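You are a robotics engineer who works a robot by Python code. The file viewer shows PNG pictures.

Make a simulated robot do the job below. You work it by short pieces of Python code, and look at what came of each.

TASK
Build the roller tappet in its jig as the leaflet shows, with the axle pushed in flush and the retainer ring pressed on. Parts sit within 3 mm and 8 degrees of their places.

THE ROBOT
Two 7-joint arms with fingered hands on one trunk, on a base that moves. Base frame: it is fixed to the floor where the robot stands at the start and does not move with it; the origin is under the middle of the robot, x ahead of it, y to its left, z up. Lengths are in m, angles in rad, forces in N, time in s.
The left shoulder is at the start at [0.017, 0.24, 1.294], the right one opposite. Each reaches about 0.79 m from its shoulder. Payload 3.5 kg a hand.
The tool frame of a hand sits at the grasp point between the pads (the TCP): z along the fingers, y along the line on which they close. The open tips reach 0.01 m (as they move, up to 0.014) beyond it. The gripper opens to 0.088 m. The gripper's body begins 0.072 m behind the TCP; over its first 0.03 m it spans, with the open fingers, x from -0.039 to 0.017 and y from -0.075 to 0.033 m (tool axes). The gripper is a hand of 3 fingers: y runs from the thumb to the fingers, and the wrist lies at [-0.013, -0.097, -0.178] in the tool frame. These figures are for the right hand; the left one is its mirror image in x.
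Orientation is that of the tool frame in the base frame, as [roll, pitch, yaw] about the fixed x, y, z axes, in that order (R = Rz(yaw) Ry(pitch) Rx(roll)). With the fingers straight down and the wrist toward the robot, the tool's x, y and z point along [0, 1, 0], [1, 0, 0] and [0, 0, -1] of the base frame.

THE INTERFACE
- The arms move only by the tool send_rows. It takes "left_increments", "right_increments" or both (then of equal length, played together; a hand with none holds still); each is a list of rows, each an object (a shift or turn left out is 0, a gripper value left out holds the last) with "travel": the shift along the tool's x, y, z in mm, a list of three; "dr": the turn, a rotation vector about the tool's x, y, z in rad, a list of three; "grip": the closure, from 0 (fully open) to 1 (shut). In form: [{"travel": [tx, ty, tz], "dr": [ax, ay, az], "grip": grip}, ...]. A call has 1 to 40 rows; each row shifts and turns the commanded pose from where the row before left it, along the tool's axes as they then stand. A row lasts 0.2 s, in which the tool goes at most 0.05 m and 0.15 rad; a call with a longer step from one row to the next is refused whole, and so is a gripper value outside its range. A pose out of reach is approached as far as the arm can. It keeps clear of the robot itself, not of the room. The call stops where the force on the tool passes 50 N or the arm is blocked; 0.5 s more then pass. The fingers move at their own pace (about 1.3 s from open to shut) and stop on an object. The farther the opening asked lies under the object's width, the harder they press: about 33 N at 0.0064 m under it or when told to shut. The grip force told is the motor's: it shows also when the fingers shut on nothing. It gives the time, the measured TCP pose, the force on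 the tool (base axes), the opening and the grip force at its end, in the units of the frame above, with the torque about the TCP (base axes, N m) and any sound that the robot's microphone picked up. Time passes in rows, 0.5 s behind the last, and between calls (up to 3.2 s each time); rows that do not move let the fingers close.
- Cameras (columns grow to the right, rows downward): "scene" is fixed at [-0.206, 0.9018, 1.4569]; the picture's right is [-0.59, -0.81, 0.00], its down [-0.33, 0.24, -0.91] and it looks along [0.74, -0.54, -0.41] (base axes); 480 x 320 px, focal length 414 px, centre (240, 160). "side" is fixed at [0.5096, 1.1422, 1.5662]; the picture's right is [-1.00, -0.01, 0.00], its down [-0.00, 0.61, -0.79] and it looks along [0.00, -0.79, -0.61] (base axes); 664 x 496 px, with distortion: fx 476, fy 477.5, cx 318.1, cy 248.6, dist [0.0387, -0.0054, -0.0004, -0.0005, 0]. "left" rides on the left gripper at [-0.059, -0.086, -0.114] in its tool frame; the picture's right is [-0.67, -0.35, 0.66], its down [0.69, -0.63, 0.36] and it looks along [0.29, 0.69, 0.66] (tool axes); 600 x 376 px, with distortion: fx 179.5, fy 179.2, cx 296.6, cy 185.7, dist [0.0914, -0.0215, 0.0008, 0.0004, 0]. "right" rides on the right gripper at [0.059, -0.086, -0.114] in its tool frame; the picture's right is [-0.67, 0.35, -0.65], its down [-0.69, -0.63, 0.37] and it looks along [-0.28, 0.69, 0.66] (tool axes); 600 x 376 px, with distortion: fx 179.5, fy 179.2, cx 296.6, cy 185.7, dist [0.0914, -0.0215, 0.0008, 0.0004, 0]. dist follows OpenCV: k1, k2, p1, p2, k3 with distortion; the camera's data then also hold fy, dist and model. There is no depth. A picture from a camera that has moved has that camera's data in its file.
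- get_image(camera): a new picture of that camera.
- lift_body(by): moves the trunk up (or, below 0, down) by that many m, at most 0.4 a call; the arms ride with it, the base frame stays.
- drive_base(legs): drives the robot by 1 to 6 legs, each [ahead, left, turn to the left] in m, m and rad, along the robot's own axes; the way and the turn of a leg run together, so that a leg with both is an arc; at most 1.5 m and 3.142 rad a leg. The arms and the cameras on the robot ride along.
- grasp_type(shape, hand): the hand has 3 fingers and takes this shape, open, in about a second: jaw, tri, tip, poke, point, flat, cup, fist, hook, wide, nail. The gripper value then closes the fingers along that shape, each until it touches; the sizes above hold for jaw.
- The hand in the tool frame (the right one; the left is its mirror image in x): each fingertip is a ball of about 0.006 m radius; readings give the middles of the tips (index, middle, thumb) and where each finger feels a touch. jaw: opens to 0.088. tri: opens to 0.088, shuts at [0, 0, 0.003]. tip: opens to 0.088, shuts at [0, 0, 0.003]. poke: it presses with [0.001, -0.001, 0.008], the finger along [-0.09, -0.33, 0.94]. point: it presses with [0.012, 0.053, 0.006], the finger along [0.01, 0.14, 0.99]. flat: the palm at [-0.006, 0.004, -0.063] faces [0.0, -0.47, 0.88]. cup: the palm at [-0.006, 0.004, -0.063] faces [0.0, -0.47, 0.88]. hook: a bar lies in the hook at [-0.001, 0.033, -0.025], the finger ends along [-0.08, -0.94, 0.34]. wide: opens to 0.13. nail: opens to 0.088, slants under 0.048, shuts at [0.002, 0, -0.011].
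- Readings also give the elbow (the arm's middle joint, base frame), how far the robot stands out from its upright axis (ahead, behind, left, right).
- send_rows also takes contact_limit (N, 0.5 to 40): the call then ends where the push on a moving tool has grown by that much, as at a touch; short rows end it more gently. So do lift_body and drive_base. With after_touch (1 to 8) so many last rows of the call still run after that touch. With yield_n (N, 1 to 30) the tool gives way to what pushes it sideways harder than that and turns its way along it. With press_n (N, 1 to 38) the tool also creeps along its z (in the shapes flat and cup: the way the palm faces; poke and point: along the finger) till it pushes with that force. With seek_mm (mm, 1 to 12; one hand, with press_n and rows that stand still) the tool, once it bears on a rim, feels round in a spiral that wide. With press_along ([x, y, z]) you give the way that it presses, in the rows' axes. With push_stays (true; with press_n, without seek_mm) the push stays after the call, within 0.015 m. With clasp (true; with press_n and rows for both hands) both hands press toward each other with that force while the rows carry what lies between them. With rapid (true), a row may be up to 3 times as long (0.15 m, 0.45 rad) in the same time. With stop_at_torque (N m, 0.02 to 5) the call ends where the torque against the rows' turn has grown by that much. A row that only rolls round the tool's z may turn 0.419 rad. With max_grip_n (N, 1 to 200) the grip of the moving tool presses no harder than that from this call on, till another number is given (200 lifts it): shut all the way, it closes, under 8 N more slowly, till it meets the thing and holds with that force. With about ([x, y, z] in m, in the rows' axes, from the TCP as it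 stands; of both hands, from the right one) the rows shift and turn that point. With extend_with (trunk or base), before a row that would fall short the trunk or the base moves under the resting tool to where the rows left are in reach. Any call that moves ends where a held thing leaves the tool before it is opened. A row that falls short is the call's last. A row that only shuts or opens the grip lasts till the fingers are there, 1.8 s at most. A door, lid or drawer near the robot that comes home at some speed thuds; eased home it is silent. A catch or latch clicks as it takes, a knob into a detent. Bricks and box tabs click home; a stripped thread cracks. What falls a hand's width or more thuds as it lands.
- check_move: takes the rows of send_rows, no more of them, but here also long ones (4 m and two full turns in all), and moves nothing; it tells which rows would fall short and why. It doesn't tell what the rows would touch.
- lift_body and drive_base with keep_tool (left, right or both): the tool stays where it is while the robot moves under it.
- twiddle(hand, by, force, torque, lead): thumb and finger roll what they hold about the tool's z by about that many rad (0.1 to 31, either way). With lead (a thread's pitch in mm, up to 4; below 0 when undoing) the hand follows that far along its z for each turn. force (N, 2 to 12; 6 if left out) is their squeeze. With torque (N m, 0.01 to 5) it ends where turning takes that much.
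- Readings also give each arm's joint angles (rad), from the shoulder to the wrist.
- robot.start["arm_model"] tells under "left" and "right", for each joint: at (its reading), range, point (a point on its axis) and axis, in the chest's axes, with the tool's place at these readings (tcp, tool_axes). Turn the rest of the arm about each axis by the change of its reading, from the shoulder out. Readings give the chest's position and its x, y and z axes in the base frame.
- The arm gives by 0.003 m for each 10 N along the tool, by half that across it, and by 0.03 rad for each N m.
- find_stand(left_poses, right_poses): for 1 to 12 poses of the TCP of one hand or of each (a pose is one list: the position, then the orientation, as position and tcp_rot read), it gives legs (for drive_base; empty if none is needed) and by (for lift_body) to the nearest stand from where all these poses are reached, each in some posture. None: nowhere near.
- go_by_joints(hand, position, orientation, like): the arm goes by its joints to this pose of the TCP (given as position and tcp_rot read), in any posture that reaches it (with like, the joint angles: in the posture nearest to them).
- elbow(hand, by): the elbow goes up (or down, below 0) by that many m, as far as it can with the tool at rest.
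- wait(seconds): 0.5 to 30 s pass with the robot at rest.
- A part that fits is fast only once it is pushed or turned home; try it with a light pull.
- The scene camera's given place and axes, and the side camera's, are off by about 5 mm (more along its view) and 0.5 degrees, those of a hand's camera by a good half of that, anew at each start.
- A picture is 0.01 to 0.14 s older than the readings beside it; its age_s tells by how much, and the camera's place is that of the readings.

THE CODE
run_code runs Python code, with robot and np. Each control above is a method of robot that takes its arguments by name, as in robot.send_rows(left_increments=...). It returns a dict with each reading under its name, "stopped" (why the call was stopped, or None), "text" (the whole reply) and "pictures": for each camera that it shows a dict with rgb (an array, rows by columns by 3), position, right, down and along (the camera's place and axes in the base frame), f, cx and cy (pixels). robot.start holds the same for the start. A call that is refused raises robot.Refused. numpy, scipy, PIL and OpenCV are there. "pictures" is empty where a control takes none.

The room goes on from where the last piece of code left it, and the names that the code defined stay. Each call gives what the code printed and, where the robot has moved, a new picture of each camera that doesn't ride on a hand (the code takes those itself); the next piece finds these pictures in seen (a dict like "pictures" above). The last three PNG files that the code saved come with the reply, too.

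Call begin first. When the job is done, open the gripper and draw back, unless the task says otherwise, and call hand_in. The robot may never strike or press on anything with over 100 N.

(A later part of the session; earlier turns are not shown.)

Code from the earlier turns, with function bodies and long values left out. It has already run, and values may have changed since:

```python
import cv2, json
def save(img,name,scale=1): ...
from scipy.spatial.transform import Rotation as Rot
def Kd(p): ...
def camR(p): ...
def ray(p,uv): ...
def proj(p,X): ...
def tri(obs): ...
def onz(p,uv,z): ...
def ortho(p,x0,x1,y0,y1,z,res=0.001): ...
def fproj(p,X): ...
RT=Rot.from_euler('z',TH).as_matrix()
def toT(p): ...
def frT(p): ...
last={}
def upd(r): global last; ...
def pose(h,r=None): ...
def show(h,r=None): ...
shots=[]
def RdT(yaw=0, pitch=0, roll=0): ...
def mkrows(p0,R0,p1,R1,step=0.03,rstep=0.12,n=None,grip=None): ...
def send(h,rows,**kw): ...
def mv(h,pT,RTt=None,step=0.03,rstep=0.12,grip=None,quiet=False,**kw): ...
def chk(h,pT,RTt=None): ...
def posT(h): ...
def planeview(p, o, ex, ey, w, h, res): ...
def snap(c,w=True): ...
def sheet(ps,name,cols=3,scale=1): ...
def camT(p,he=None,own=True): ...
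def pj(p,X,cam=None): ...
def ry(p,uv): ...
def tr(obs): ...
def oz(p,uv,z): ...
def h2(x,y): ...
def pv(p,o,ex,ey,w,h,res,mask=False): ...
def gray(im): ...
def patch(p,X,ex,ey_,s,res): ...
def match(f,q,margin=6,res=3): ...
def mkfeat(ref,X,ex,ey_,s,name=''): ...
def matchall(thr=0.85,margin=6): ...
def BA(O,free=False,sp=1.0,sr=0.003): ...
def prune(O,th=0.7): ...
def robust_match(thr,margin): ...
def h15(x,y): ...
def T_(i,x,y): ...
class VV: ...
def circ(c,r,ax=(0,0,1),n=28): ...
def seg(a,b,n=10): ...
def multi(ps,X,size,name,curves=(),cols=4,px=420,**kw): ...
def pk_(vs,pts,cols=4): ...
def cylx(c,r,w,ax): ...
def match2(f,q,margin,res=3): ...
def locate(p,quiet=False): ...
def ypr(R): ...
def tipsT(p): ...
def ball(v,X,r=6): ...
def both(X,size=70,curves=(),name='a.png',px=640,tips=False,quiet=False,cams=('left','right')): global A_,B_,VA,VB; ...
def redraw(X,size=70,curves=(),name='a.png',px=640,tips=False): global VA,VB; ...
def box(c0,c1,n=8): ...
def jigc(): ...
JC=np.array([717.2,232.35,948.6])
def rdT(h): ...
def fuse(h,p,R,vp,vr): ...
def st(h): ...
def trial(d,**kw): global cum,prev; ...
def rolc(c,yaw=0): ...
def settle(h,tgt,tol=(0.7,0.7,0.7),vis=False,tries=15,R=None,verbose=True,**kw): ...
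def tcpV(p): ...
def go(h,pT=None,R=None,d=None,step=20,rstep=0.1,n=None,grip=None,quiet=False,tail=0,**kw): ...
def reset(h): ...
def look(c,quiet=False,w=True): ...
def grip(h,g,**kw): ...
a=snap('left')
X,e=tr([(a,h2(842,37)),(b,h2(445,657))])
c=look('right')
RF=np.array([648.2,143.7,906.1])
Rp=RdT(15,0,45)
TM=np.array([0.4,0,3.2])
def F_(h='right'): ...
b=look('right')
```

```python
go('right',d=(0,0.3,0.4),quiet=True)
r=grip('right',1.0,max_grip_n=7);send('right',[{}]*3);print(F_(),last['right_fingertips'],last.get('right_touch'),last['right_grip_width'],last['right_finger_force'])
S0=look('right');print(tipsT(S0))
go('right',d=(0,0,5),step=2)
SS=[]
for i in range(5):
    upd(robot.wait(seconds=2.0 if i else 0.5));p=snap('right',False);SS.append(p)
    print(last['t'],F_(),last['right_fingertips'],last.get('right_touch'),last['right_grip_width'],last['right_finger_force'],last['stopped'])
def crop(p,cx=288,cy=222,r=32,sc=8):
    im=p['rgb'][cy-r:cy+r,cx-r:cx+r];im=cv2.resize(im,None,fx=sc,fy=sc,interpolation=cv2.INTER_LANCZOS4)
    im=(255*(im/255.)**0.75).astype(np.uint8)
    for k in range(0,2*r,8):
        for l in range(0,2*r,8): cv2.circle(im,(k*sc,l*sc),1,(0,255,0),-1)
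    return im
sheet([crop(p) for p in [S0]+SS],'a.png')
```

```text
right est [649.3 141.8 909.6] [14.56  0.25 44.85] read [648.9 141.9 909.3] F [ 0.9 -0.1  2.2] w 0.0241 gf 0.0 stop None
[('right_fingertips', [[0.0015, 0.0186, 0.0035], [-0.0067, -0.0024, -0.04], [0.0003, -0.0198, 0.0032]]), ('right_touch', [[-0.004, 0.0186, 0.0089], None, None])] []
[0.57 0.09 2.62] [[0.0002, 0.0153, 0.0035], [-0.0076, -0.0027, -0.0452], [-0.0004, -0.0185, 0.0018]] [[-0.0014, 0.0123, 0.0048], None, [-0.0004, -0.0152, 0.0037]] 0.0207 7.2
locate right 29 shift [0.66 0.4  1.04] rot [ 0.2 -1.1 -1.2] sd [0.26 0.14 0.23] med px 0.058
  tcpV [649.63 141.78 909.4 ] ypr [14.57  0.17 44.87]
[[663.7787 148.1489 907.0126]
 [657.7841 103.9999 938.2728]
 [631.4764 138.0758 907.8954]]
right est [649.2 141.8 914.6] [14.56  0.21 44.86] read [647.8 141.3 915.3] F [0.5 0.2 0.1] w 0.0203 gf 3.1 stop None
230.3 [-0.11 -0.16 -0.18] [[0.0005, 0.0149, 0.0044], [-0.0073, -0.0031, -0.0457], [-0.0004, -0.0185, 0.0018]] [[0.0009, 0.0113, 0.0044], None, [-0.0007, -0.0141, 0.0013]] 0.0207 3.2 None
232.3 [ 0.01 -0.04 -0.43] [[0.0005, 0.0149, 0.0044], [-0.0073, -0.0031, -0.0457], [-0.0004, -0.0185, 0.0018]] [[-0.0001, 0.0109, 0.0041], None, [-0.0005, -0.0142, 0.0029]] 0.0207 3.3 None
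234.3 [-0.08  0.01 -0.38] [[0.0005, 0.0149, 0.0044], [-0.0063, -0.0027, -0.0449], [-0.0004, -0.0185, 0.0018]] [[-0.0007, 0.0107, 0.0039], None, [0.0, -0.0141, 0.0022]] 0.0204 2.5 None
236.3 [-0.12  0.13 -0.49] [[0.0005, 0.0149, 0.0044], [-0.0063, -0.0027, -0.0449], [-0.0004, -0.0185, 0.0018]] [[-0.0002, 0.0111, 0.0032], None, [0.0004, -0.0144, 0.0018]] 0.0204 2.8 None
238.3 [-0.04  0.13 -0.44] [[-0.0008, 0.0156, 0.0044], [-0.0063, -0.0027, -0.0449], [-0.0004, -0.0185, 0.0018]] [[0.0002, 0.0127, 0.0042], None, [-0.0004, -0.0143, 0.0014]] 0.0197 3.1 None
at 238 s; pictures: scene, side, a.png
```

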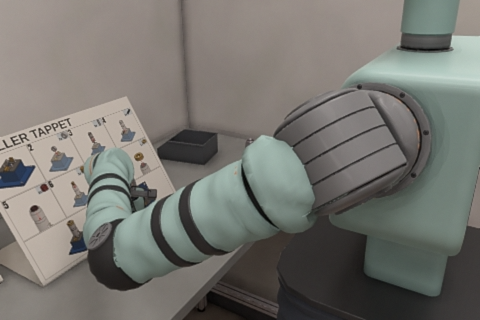

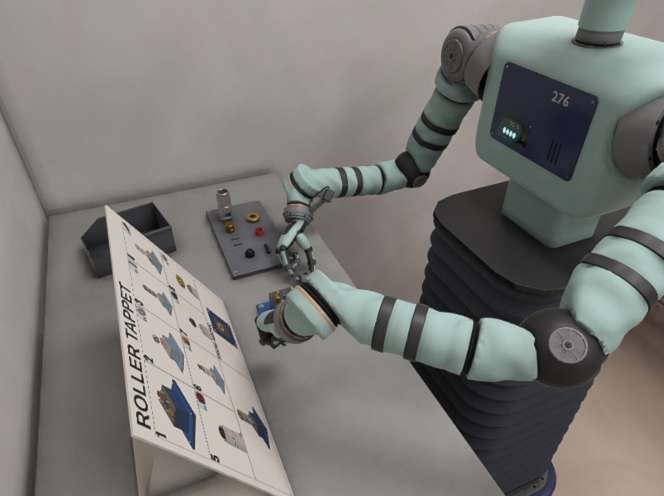

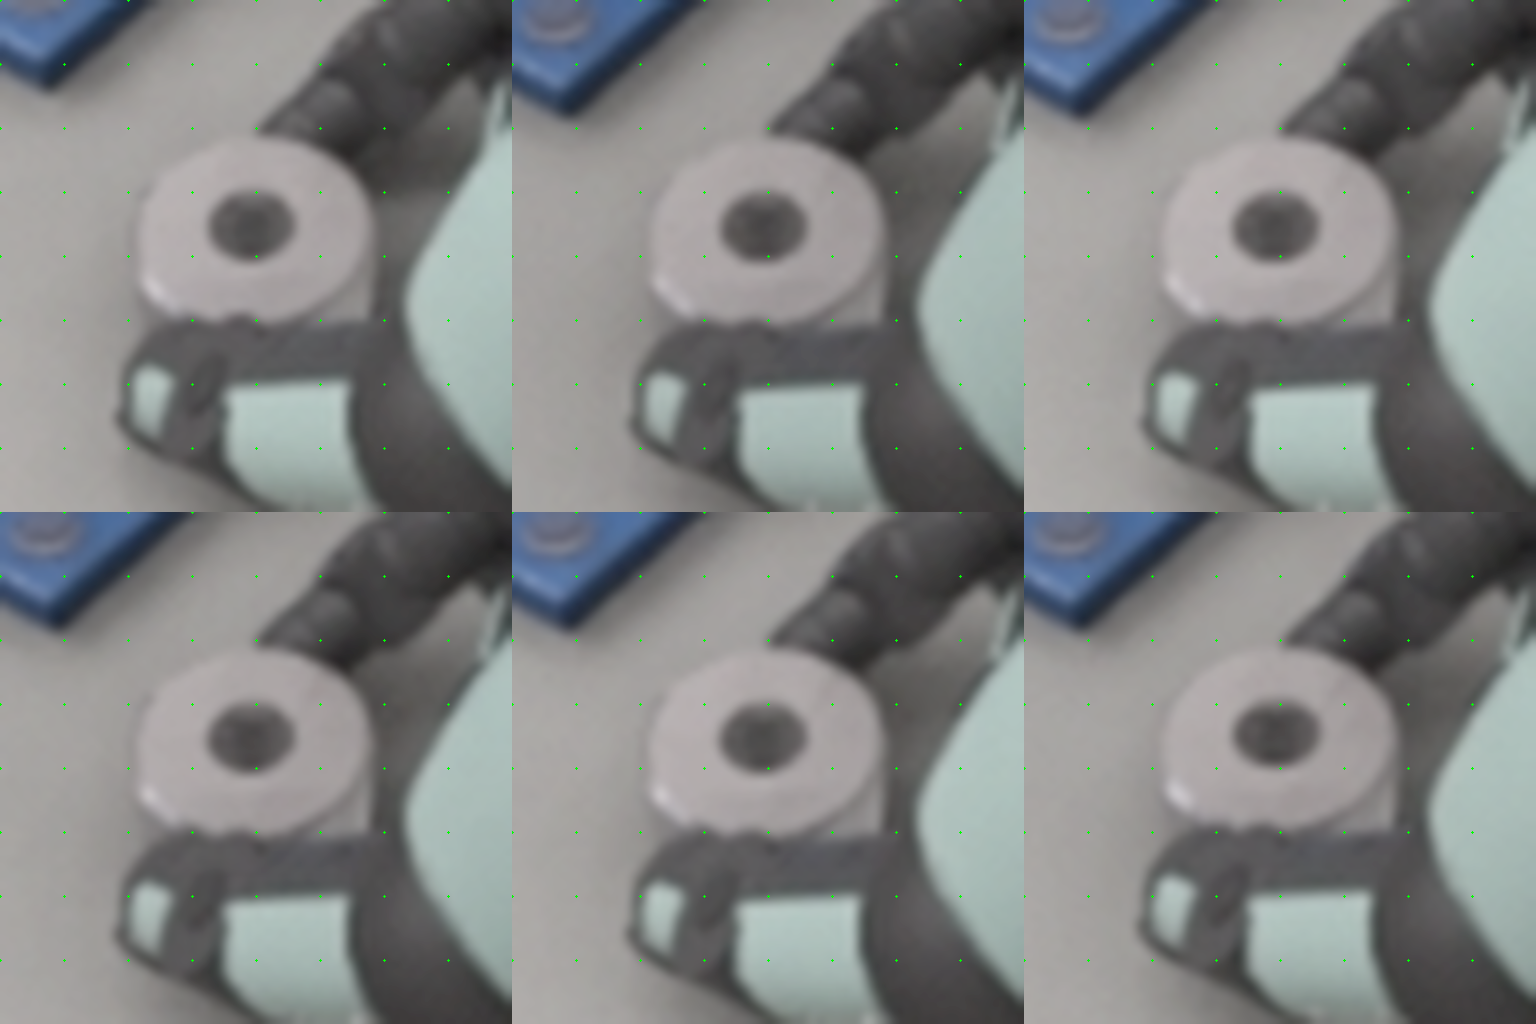

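```python
def gs(h='right'):
    print(last['t'],'F',F_(h),'tips',np.array(last[h+'_fingertips'])[[0,2]].ravel()*1000,'touch',last.get(h+'_touch'),'w',last[h+'_grip_width'],'gf',last[h+'_finger_force'],last['stopped'])
def held(h='right'): return last.get(h+'_touch') is not None and not last['stopped']
SS=[]
for i in range(6):
    go('right',d=np.array([-30,15,0])*(-1)**i,step=12,quiet=True);gs();SS.append(snap('right'))
    if not held(): break
sheet([crop(p) for p in SS],'a.png')
```

```text
239.3 F [-0.    0.76  0.  ] tips [ -0.8  15.6   4.4  -0.4 -18.2   2.1] touch [[-0.0001, 0.0129, 0.0034], None, [0.0, -0.0142, 0.0028]] w 0.0196 gf 3.1 None
240.8 F [0.8  0.09 0.5 ] tips [ -0.8  15.6   4.4  -0.4 -18.2   2.1] touch [[-0.0005, 0.0123, 0.004], None, [-0.0005, -0.0142, 0.0017]] w 0.0196 gf 3.2 None
242.3 F [ 0.16  0.37 -0.5 ] tips [ -0.8  15.6   4.4  -0.4 -18.2   2.1] touch [[0.0008, 0.0117, 0.0037], None, [-0.0003, -0.015, 0.0017]] w 0.0196 gf 3.5 None
243.7 F [ 0.   -0.76  0.3 ] tips [ -0.8  15.6   4.4  -0.4 -18.2   2.1] touch [[0.0002, 0.0117, 0.0037], None, [-0.0008, -0.014, 0.002]] w 0.0196 gf 2.4 None
245.3 F [ 0.12 -0.49 -0.9 ] tips [  0.7  14.8   3.   -1.6 -18.7   1.5] touch [[-0.001, 0.0113, 0.0037], None, [0.0002, -0.0138, 0.002]] w 0.022 gf 3.3 None
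246.7 F [ 0.09 -0.04  0.3 ] tips [  0.7  14.8   3.    0.  -18.8   1.2] touch [[0.0008, 0.0109, 0.0042], None, [-0.0006, -0.0145, 0.0016]] w 0.0222 gf 3.0 None
at 247 s; pictures: scene, side, a.png
```

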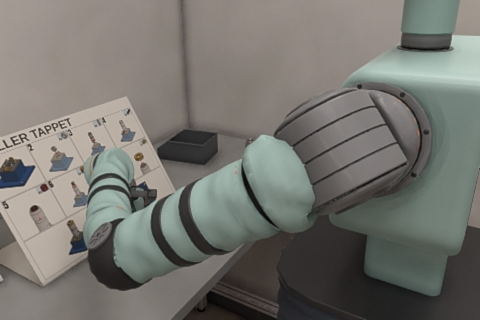

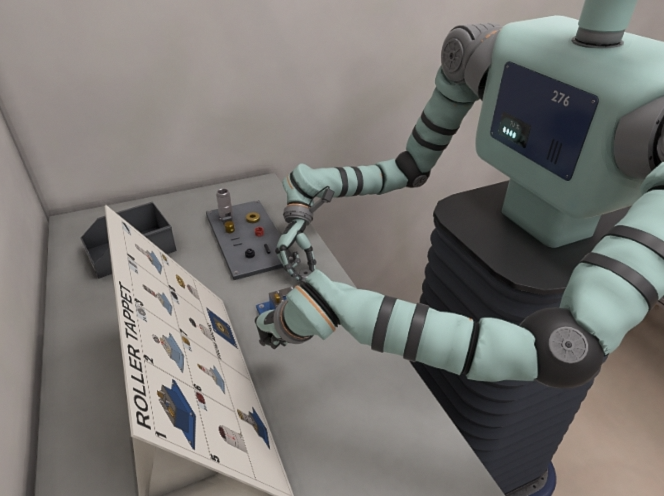

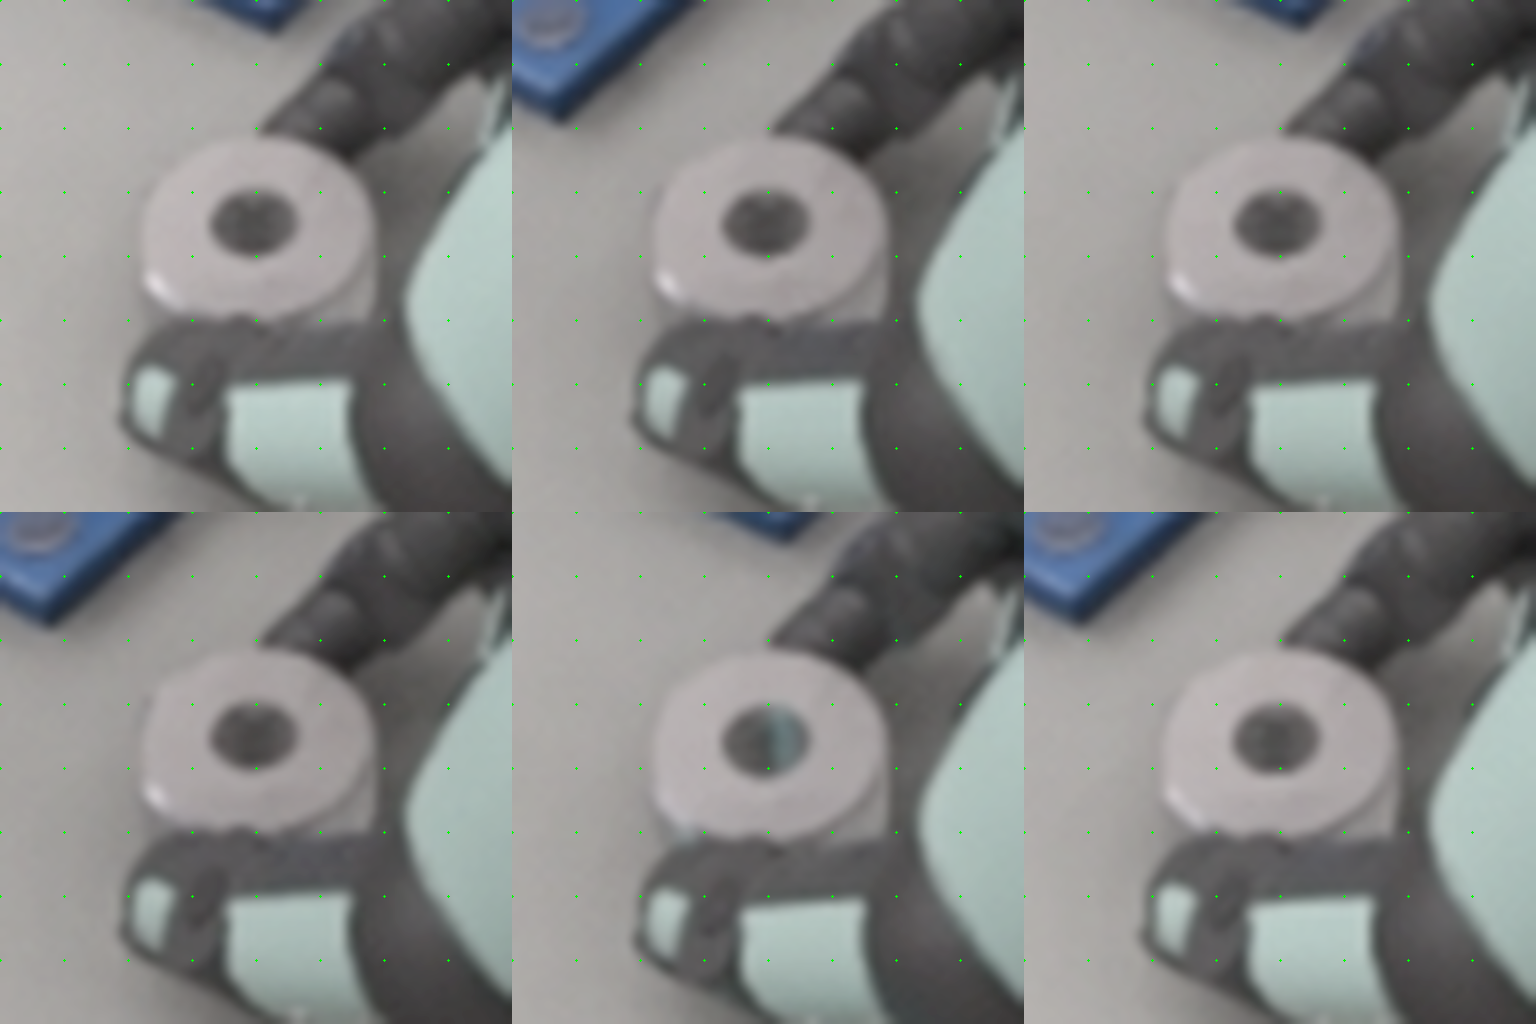

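```python
SS=[]
go('right',[680,135,928],RdT(30,0,30),step=5,rstep=0.06);gs();SS.append(snap('right',False))
for o in [(60,0,0),(90,0,-20),(90,0,-45)]:
    if not held(): break
    go('right',[690,135,932],RdT(*o),step=5,rstep=0.06);gs();SS.append(snap('right',False))
    print(np.round(toT(last['right_elbow']),3),last['right_joint angles'])
sheet([crop(p) for p in SS],'a.png',2)
save(SS[-1]['rgb'],'r.png',2)
```

```text
right est [680.  134.9 927.9] [30.01 -0.01 30.  ] read [680.3 133.9 927.5] F [ 0.  -0.4 -0.3] w 0.0222 gf 2.6 stop None
248.9 F [ 0.03 -0.45 -0.3 ] tips [  0.7  14.8   3.    0.  -18.8   1.2] touch [[0.0002, 0.0113, 0.004], None, [0.0004, -0.0149, 0.0017]] w 0.0222 gf 2.6 None
right est [690.1 135.  932. ] [60.01 -0.03  0.  ] read [691.2 134.7 932.2] F [-0.6 -0.5 -0.3] w 0.0222 gf 3.5 stop None
251.9 F [-0.64 -0.49 -0.3 ] tips [  0.7  14.8   3.    0.  -18.8   1.2] touch [[0.0003, 0.0112, 0.0045], None, [-0.0003, -0.0141, 0.0013]] w 0.0222 gf 3.5 None
[ 0.386 -0.041  1.044] [0.346, 0.45, -0.216, 1.702, 1.422, -1.637, -0.161]
right est [690. 135. 932.] [ 90.01  -0.01 -20.02] read [689.7 135.1 931.8] F [ 0.1 -0.4 -0.7] w 0.0222 gf 3.0 stop None
254.6 F [ 0.07 -0.35 -0.7 ] tips [  0.7  14.8   3.    0.  -18.8   1.2] touch [[-0.0003, 0.0108, 0.0043], None, [-0.0004, -0.0137, 0.0025]] w 0.0222 gf 3.0 None
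[ 0.372 -0.05   1.044] [0.305, 0.475, -0.223, 1.733, 1.508, -1.59, -0.824]
right est [690. 135. 932.] [ 89.99   0.01 -44.99] read [689.7 134.8 931.8] F [ 0.2  0.6 -0.4] w 0.0224 gf 3.2 stop None
256.6 F [ 0.23  0.55 -0.4 ] tips [  0.7  14.8   3.    0.  -18.8   1.2] touch [[0.0005, 0.011, 0.0039], None, [-0.0001, -0.0144, 0.0025]] w 0.0224 gf 3.2 None
[ 0.297 -0.021  1.009] [0.058, 0.342, -0.131, 1.901, 1.227, -1.227, -1.318]
at 257 s; pictures: scene, side, a.png, r.png
```

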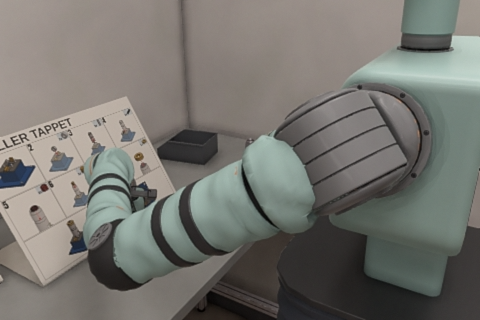

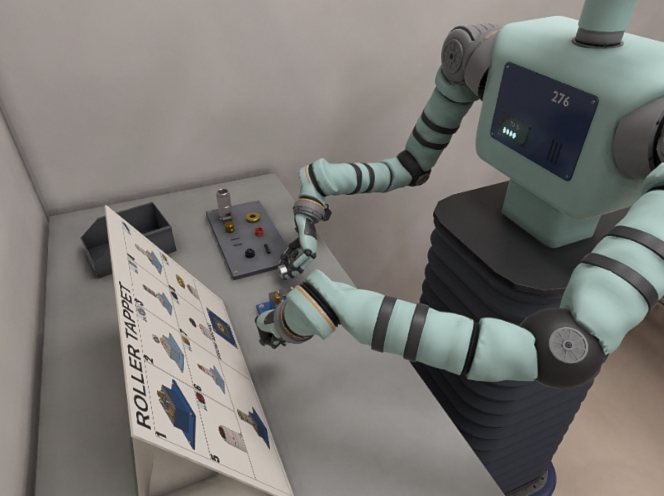

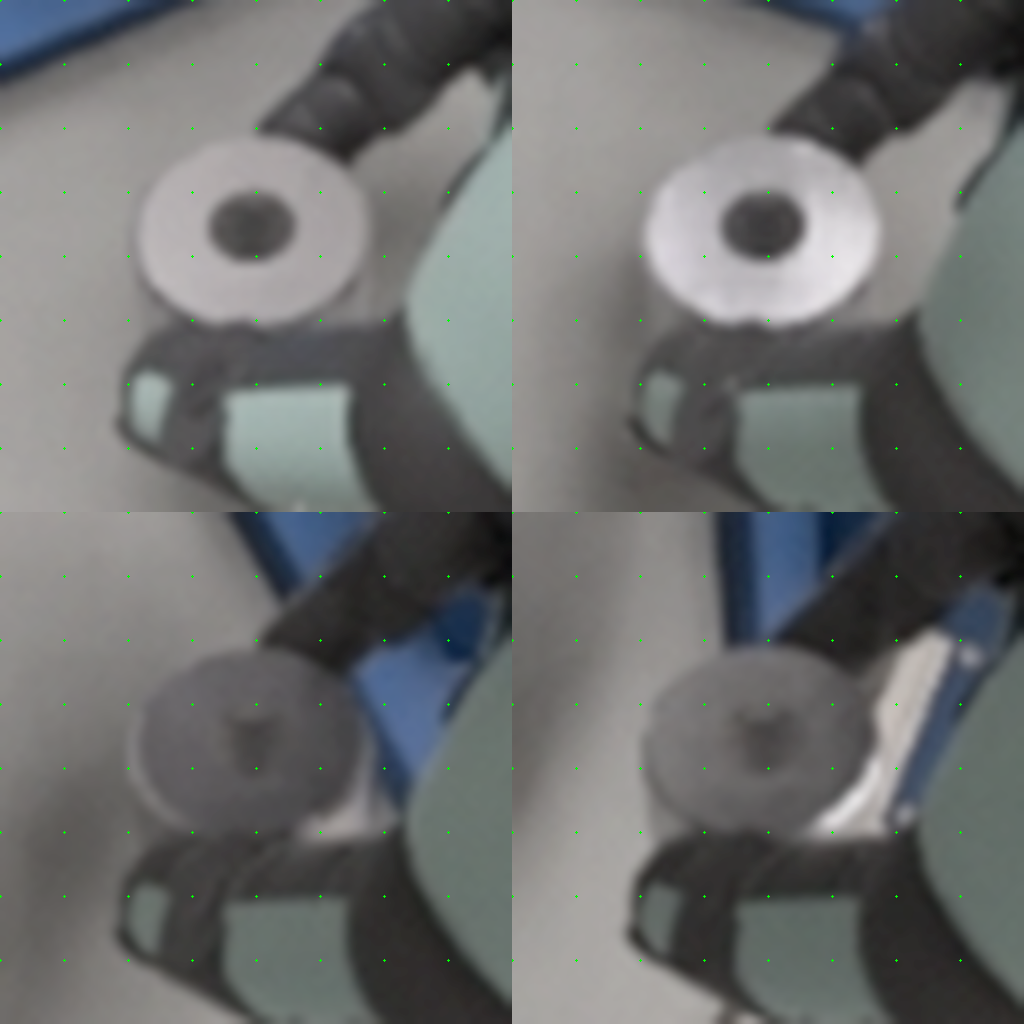

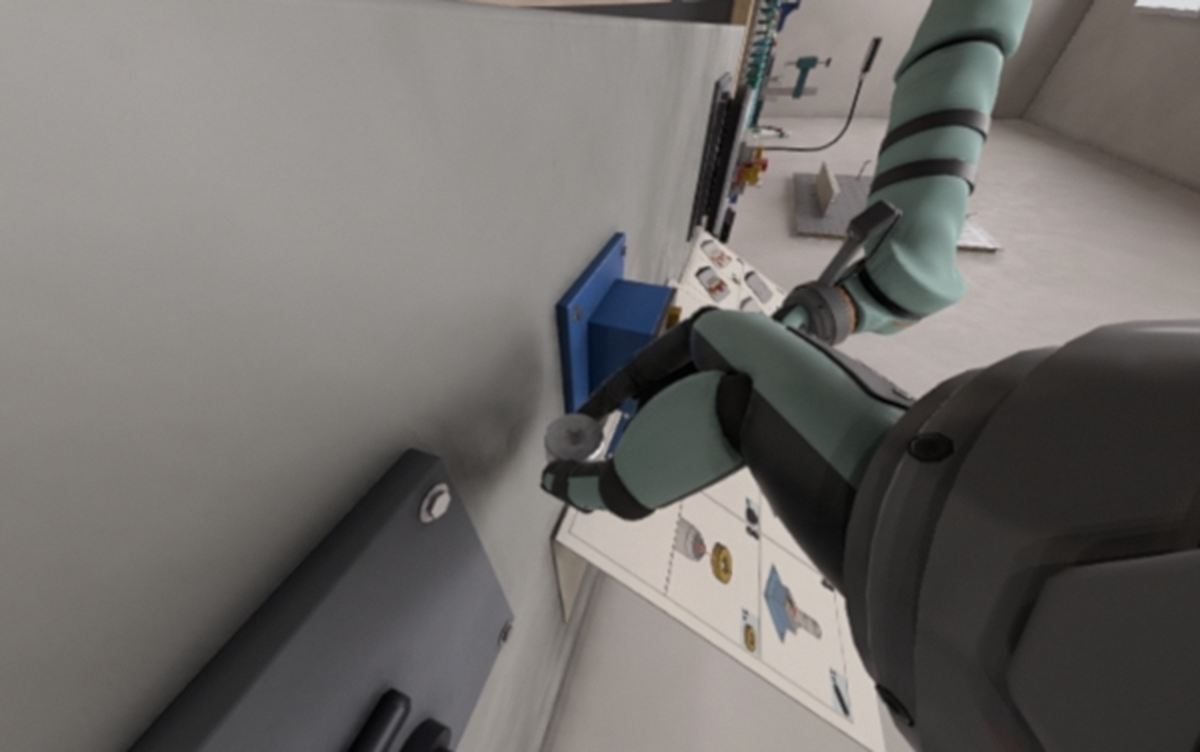

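```python
Rq=RdT(90,0,-45)
go('right',[700,145,980],Rq,step=6);gs()
if held(): go('right',[714.5,234,980],Rq,step=6);gs()
if held():
    A_=look('left');B_=look('right')
    o,R=tcpV(B_)
    o0_,R0_=tcpV(S0);ax_t=R0_.T@np.array([0,0,1.]);
    oo,vv=ry(S0,(288-32+252/8-0.44,222-32+226/8-0.44));top=oo+vv*(912.1-oo[2])/vv[2];c_t=R0_.T@(top-[0,0,6]-o0_);print(top,c_t,ax_t)
    def rolh(c,ax): return cylx(c,12.7,12,ax)+[circ(c+6*ax,4.6,ax,12)]
    c=o+R@c_t;ax=R@ax_t;print(c,ax)
    redraw(JC+[0,0,18],64,rolh(c,ax)+box(JC+[-6.8,-9.8,0],JC+[6.8,9.8,0]),tips=True)
```

```text
right est [700.1 145.1 980. ] [ 89.99   0.01 -44.97] read [700.5 145.8 979.8] F [ 0.2  0.4 -0.3] w 0.0224 gf 3.0 stop None
258.6 F [ 0.16  0.37 -0.3 ] tips [  0.7  14.8   3.    0.  -18.8   1.2] touch [[-0.0002, 0.0106, 0.0037], None, [0.0, -0.0138, 0.0022]] w 0.0224 gf 3.0 None
right est [714.6 234.2 980. ] [ 89.99   0.02 -44.99] read [715.1 235.2 980.3] F [-0.4  0.1 -0.2] w 0.0224 gf 3.1 stop None
262.3 F [-0.41  0.06 -0.2 ] tips [  0.7  14.8   3.    0.  -18.8   1.2] touch [[0.0002, 0.011, 0.0048], None, [0.0003, -0.0135, 0.0023]] w 0.0224 gf 3.1 None
locate left 28 shift [ 0.53 -1.25  0.04] rot [-0.7  0.5  0.1] sd [0.1  0.08 0.08] med px 0.042
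  tcpV [775.54 344.23 946.07] ypr [-60.13  -0.11   0.24]
locate right 32 shift [-0.38  2.44 -0.57] rot [2.2 0.1 2.3] sd [0.16 0.12 0.13] med px 0.049
  tcpV [713.69 236.92 979.92] ypr [ 90.01   0.02 -44.97]
[646.5286 143.2391 912.1   ] [-0.7745 -2.6277  3.8934] [ 0.7054 -0.003  -0.7088]
[716.9881 234.2935 977.7157] [-1.     -0.0032  0.0029]
at 263 s; pictures: scene, side, a.png
```

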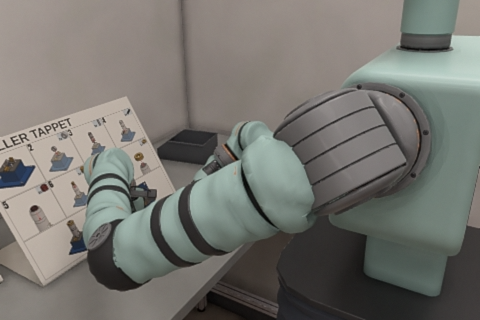

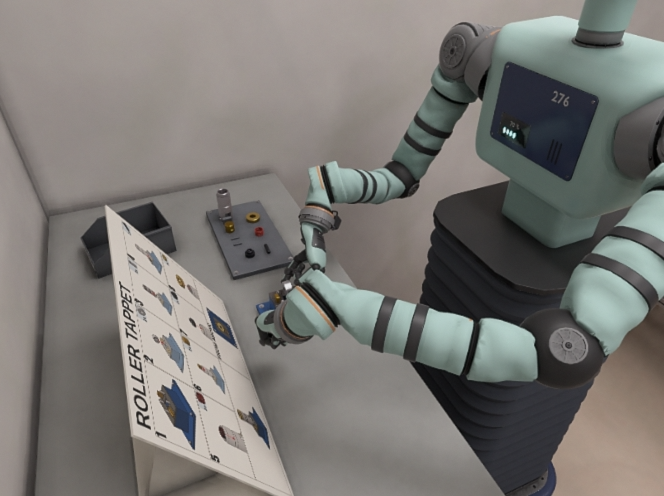

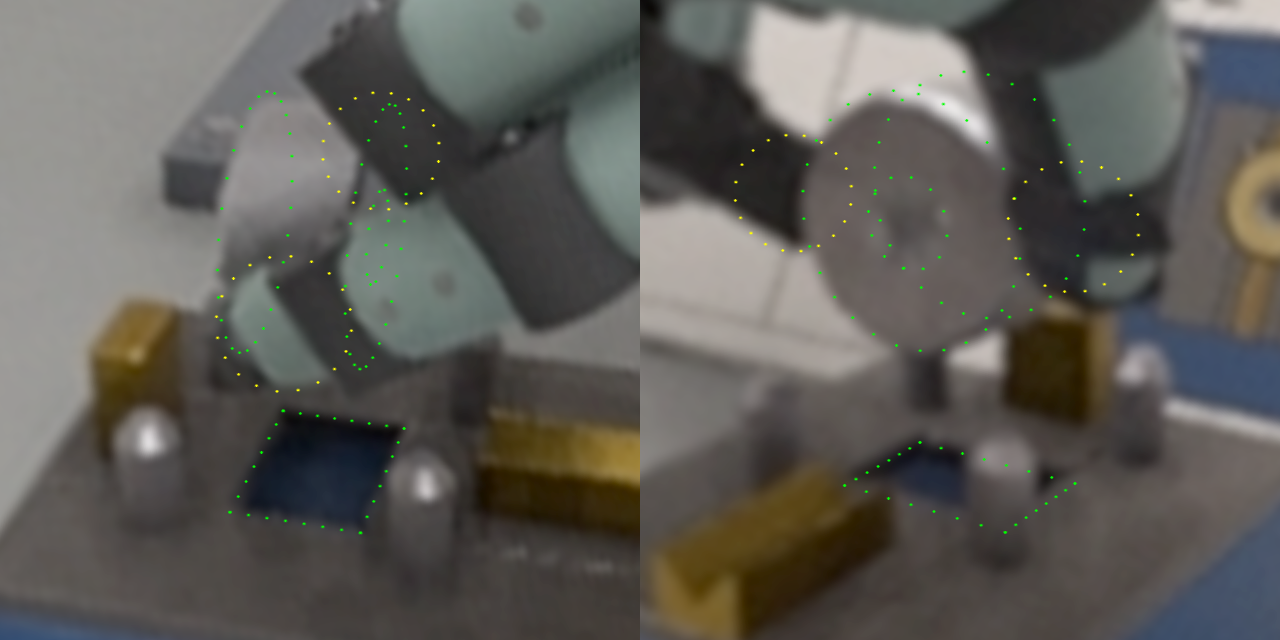

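```python
reset('right');look('right',True);look('right',True,False)
go('right',[713.9,235.0,972],Rq,step=3,contact_limit=2);gs()
look('right',True)
go('right',[713.9,235.0,965.5],Rq,step=2,contact_limit=2);gs()
A_=look('left',True);B_=look('right')
o,R=tcpV(B_);c=o+R@c_t;ax=R@ax_t;print(c-JC,ax)
redraw(JC+[0,0,10],50,rolh(c,ax)+box(JC+[-6.8,-9.8,0],JC+[6.8,9.8,0]))
```

```text
right est [713.8 234.9 972. ] [ 90.   0. -45.] read [713.1 233.9 972.3] F [ 0.8 -0.6 -0.9] w 0.0224 gf 3.2 stop None
264.8 F [ 0.84 -0.57 -0.9 ] tips [  0.7  14.8   3.    0.  -18.8   1.2] touch [[-0.0001, 0.0104, 0.0043], None, [-0.0002, -0.0145, 0.0022]] w 0.0224 gf 3.2 None
right est [714.  234.9 965.6] [ 90.   0. -45.] read [714.9 233.9 966.2] F [ 0.1 -0.5 -0.2] w 0.0224 gf 3.1 stop None
266.5 F [ 0.12 -0.49 -0.2 ] tips [  0.7  14.8   3.    0.  -18.8   1.2] touch [[-0.0006, 0.0113, 0.0039], None, [0.0, -0.0141, 0.0022]] w 0.0224 gf 3.1 None
locate right 33 shift [1.01 1.53 0.46] rot [1.1 0.4 1.1] sd [0.17 0.11 0.13] med px 0.05
  tcpV [714.14 235.24 965.57] ypr [ 90.02   0.03 -44.96]
[ 0.2425  0.2612 14.7653] [-1.     -0.0033  0.003 ]
at 268 s; pictures: scene, side, a.png
```

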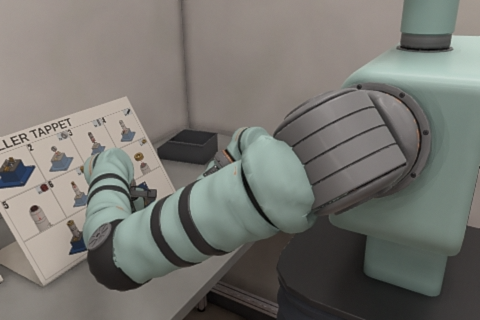

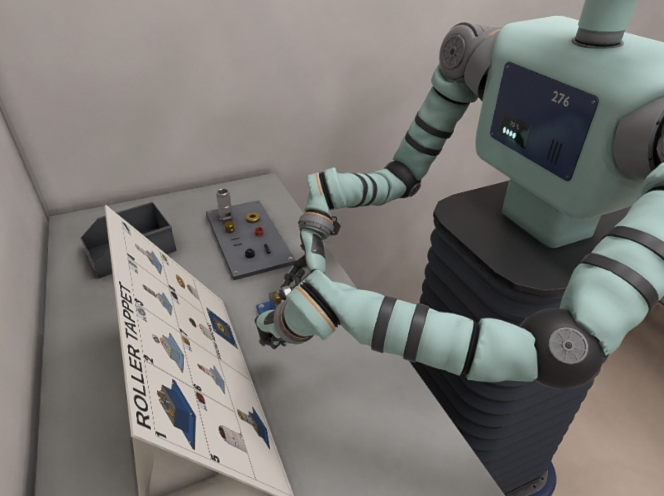

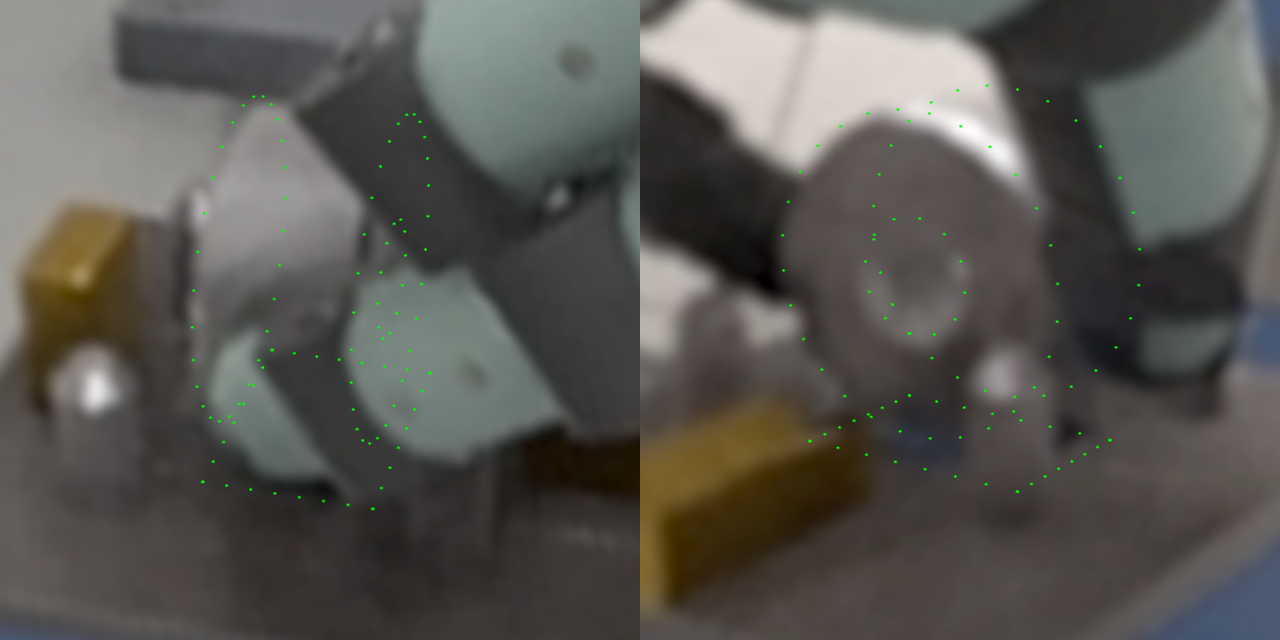

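```python
go('right',[713.9,235.0,958.8],Rq,step=0.8,contact_limit=1.8);send('right',[{}]*3);gs()
A_=look('left',True);B_=look('right')
o,R=tcpV(B_);c=o+R@c_t;ax=R@ax_t;print(c-JC,ax)
redraw(JC+[0,0,10],50,rolh(c,ax)+box(JC+[-6.8,-9.8,0],JC+[6.8,9.8,0]))
```

```text
right est [713.8 232.7 964.3] [ 89.92   0.15 -44.92] read [713.8 232.7 964.3] F [ 0.3 -0.5  0.3] w 0.0224 gf 3.5 stop stopped in row 5 (right hand): the force on the tool changed by as much as was asked; the commanded pose now lies on the row's line, as far along as the tool got
269.6 F [-0.29 -0.18  0.47] tips [ -0.1  15.4   3.    0.  -18.8   1.2] touch [[-0.0004, 0.0119, 0.004], None, [0.0, -0.0149, 0.0023]] w 0.0216 gf 2.7 None
locate right 33 shift [-1.27  1.24  0.16] rot [2.1 0.5 1.1] sd [0.17 0.11 0.13] med px 0.044
  tcpV [713.63 235.47 963.67] ypr [ 90.01   0.03 -44.96]
[-0.2711  0.4891 12.8614] [-1.     -0.0031  0.0031]
at 271 s; pictures: scene, side, a.png
```

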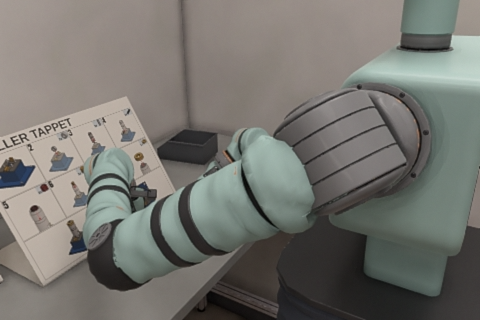

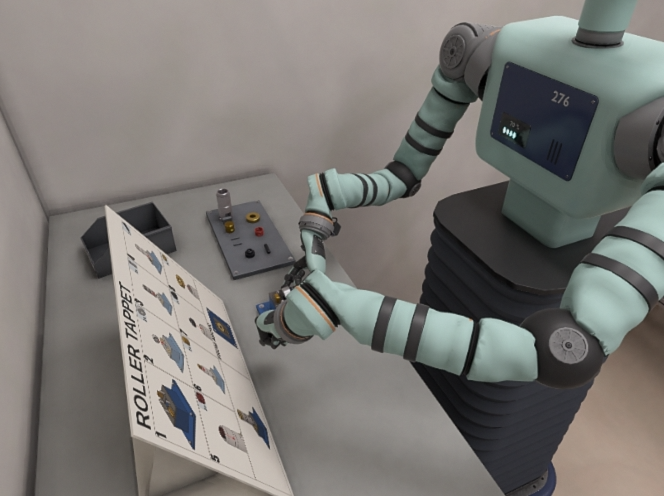

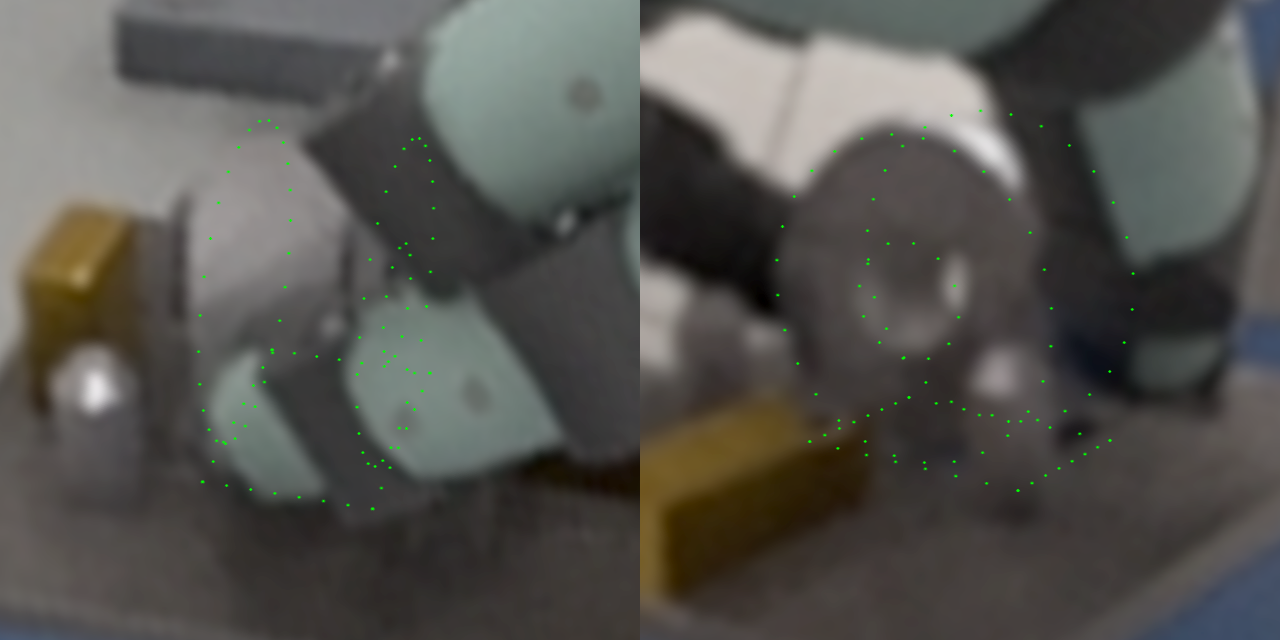

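```python
def stretch(im,lo=1,hi=90):
    a,b=np.percentile(im,lo),np.percentile(im,hi);return np.clip((im.astype(float)-a)/(b-a)*235,0,255).astype(np.uint8)
Ls=[p for p in shots if p['cam']=='left'][-3:];Bs=[p for p in shots if p['cam']=='right' and 'fix' in p]
Bs=[Bs[-6],Bs[-2],Bs[-1]]
ims=[]
for p in Ls+Bs:
    X=JC+[0,0,10] if p not in (Ls[0],Bs[0]) else JC+[0,0,25] if False else JC+[0,0,10]
    ims.append(p)
```

```text
Traceback (most recent call last):
  File "code44", line 8, in <module>
    X=JC+[0,0,10] if p not in (Ls[0],Bs[0]) else JC+[0,0,25] if False else JC+[0,0,10]
                     ^^^^^^^^^^^^^^^^^^^^^^
ValueError: The truth value of an array with more than one element is ambiguous. Use a.any() or a.all()
at 271 s; pictures: none, as the robot has not moved
```

```python
ims=[]
for i,p in enumerate(Ls+Bs):
    X=JC+[0,0,11] if i%3 else JC+[0,0,26]
    v=VV(p,X,44,560);ims.append(stretch(v.im,1,85))
sheet(ims,'a.png',3)
```

```text
at 271 s; pictures: a.png
```

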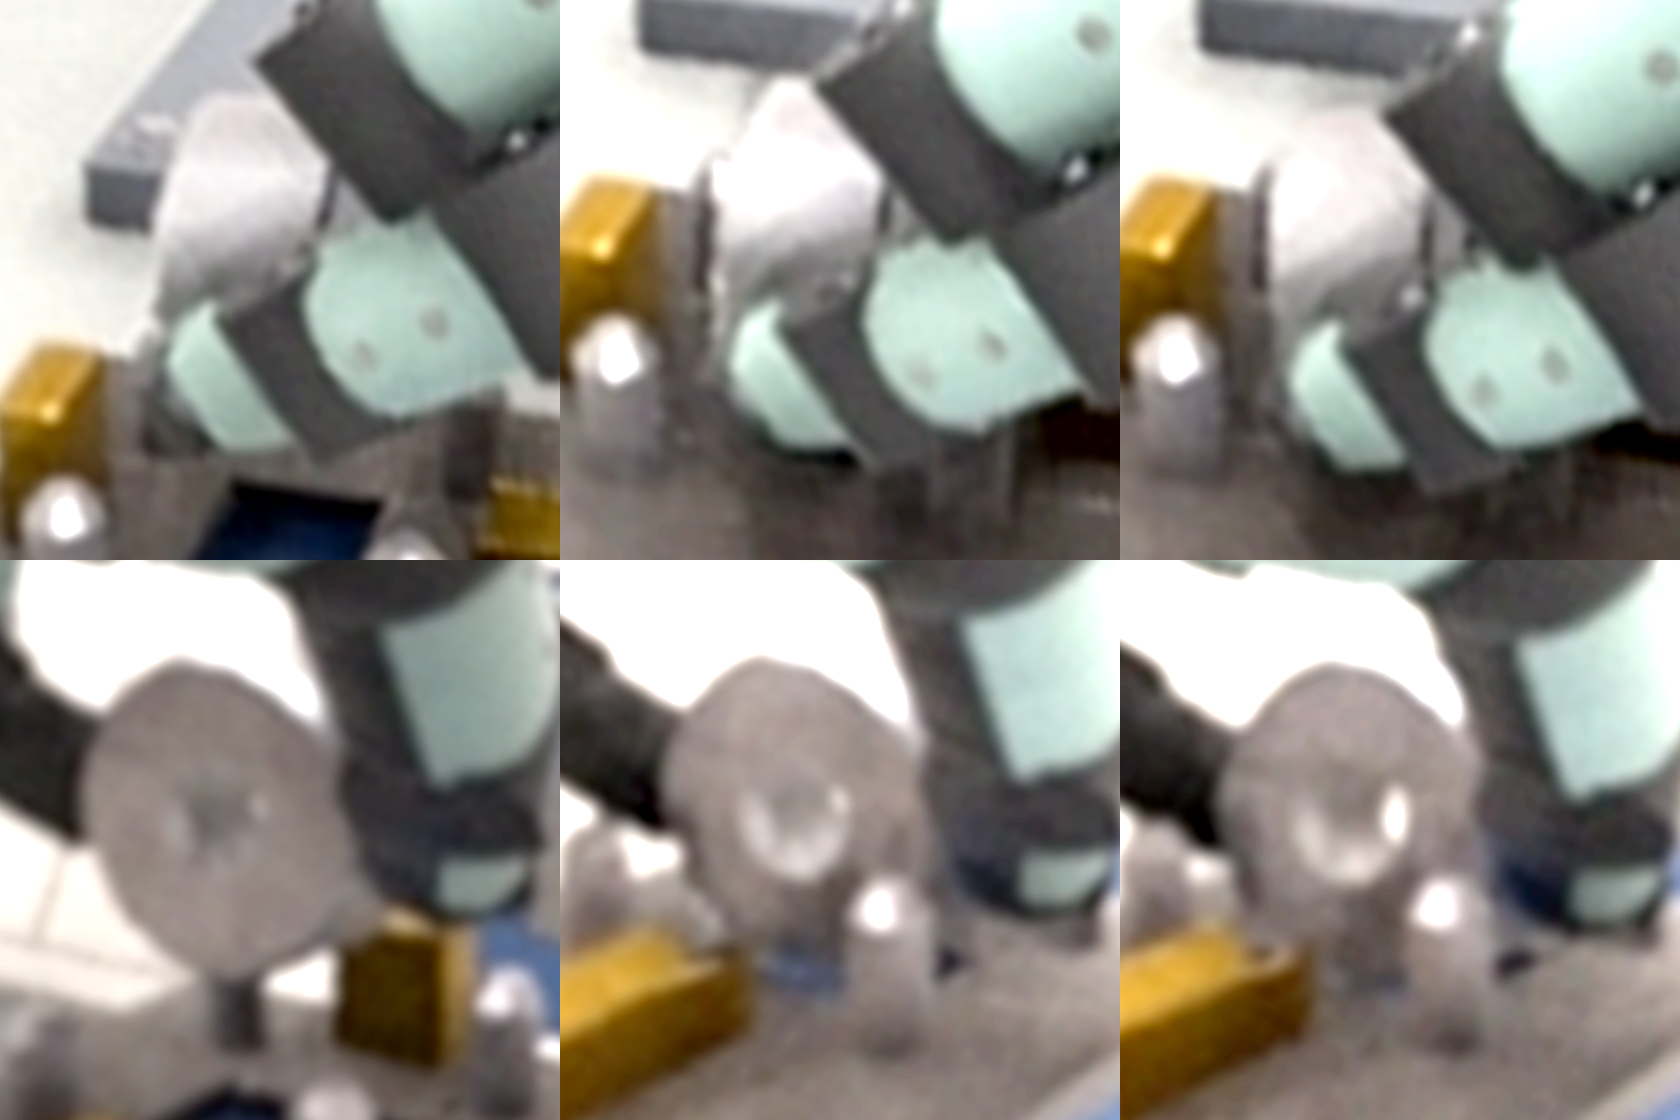

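```python
go('right',[713.9,235.0,980],Rq,step=3);gs()
A_=look('left',True);B_=look('right')
o,R=tcpV(B_);c=o+R@c_t;ax=R@ax_t;print(c-JC,ax)
VA=VV(A_,c,40,720);VB=VV(B_,c,40,720)
for v in (VA,VB): v.im=stretch(v.im,1,92)
sheet([VA.im,VB.im],'b.png',2)
ax2=Rot.from_euler('y',8,degrees=True).apply(ax)
for v in (VA,VB): v.draw(rolh(c+[0.5,0,0],ax2))
sheet([VA.im,VB.im],'a.png',2)
```

```text
right est [714.1 234.9 980.1] [ 90.   0. -45.] read [714.9 234.2 980.8] F [-0.  -0.3 -0.4] w 0.0216 gf 3.4 stop None
272.1 F [-0.03 -0.32 -0.4 ] tips [ -0.1  15.9   4.6   0.  -18.8   1.2] touch [[0.0001, 0.0118, 0.0044], None, [-0.0003, -0.0143, 0.0022]] w 0.0216 gf 3.4 None
locate right 31 shift [-0.35  0.64 -0.06] rot [2.8 0.2 1.5] sd [0.16 0.12 0.13] med px 0.038
  tcpV [713.75 235.5  979.89] ypr [ 90.02   0.01 -44.96]
[-0.1492  0.5276 29.0813] [-1.     -0.0034  0.003 ]
at 273 s; pictures: scene, side, b.png, a.png
```

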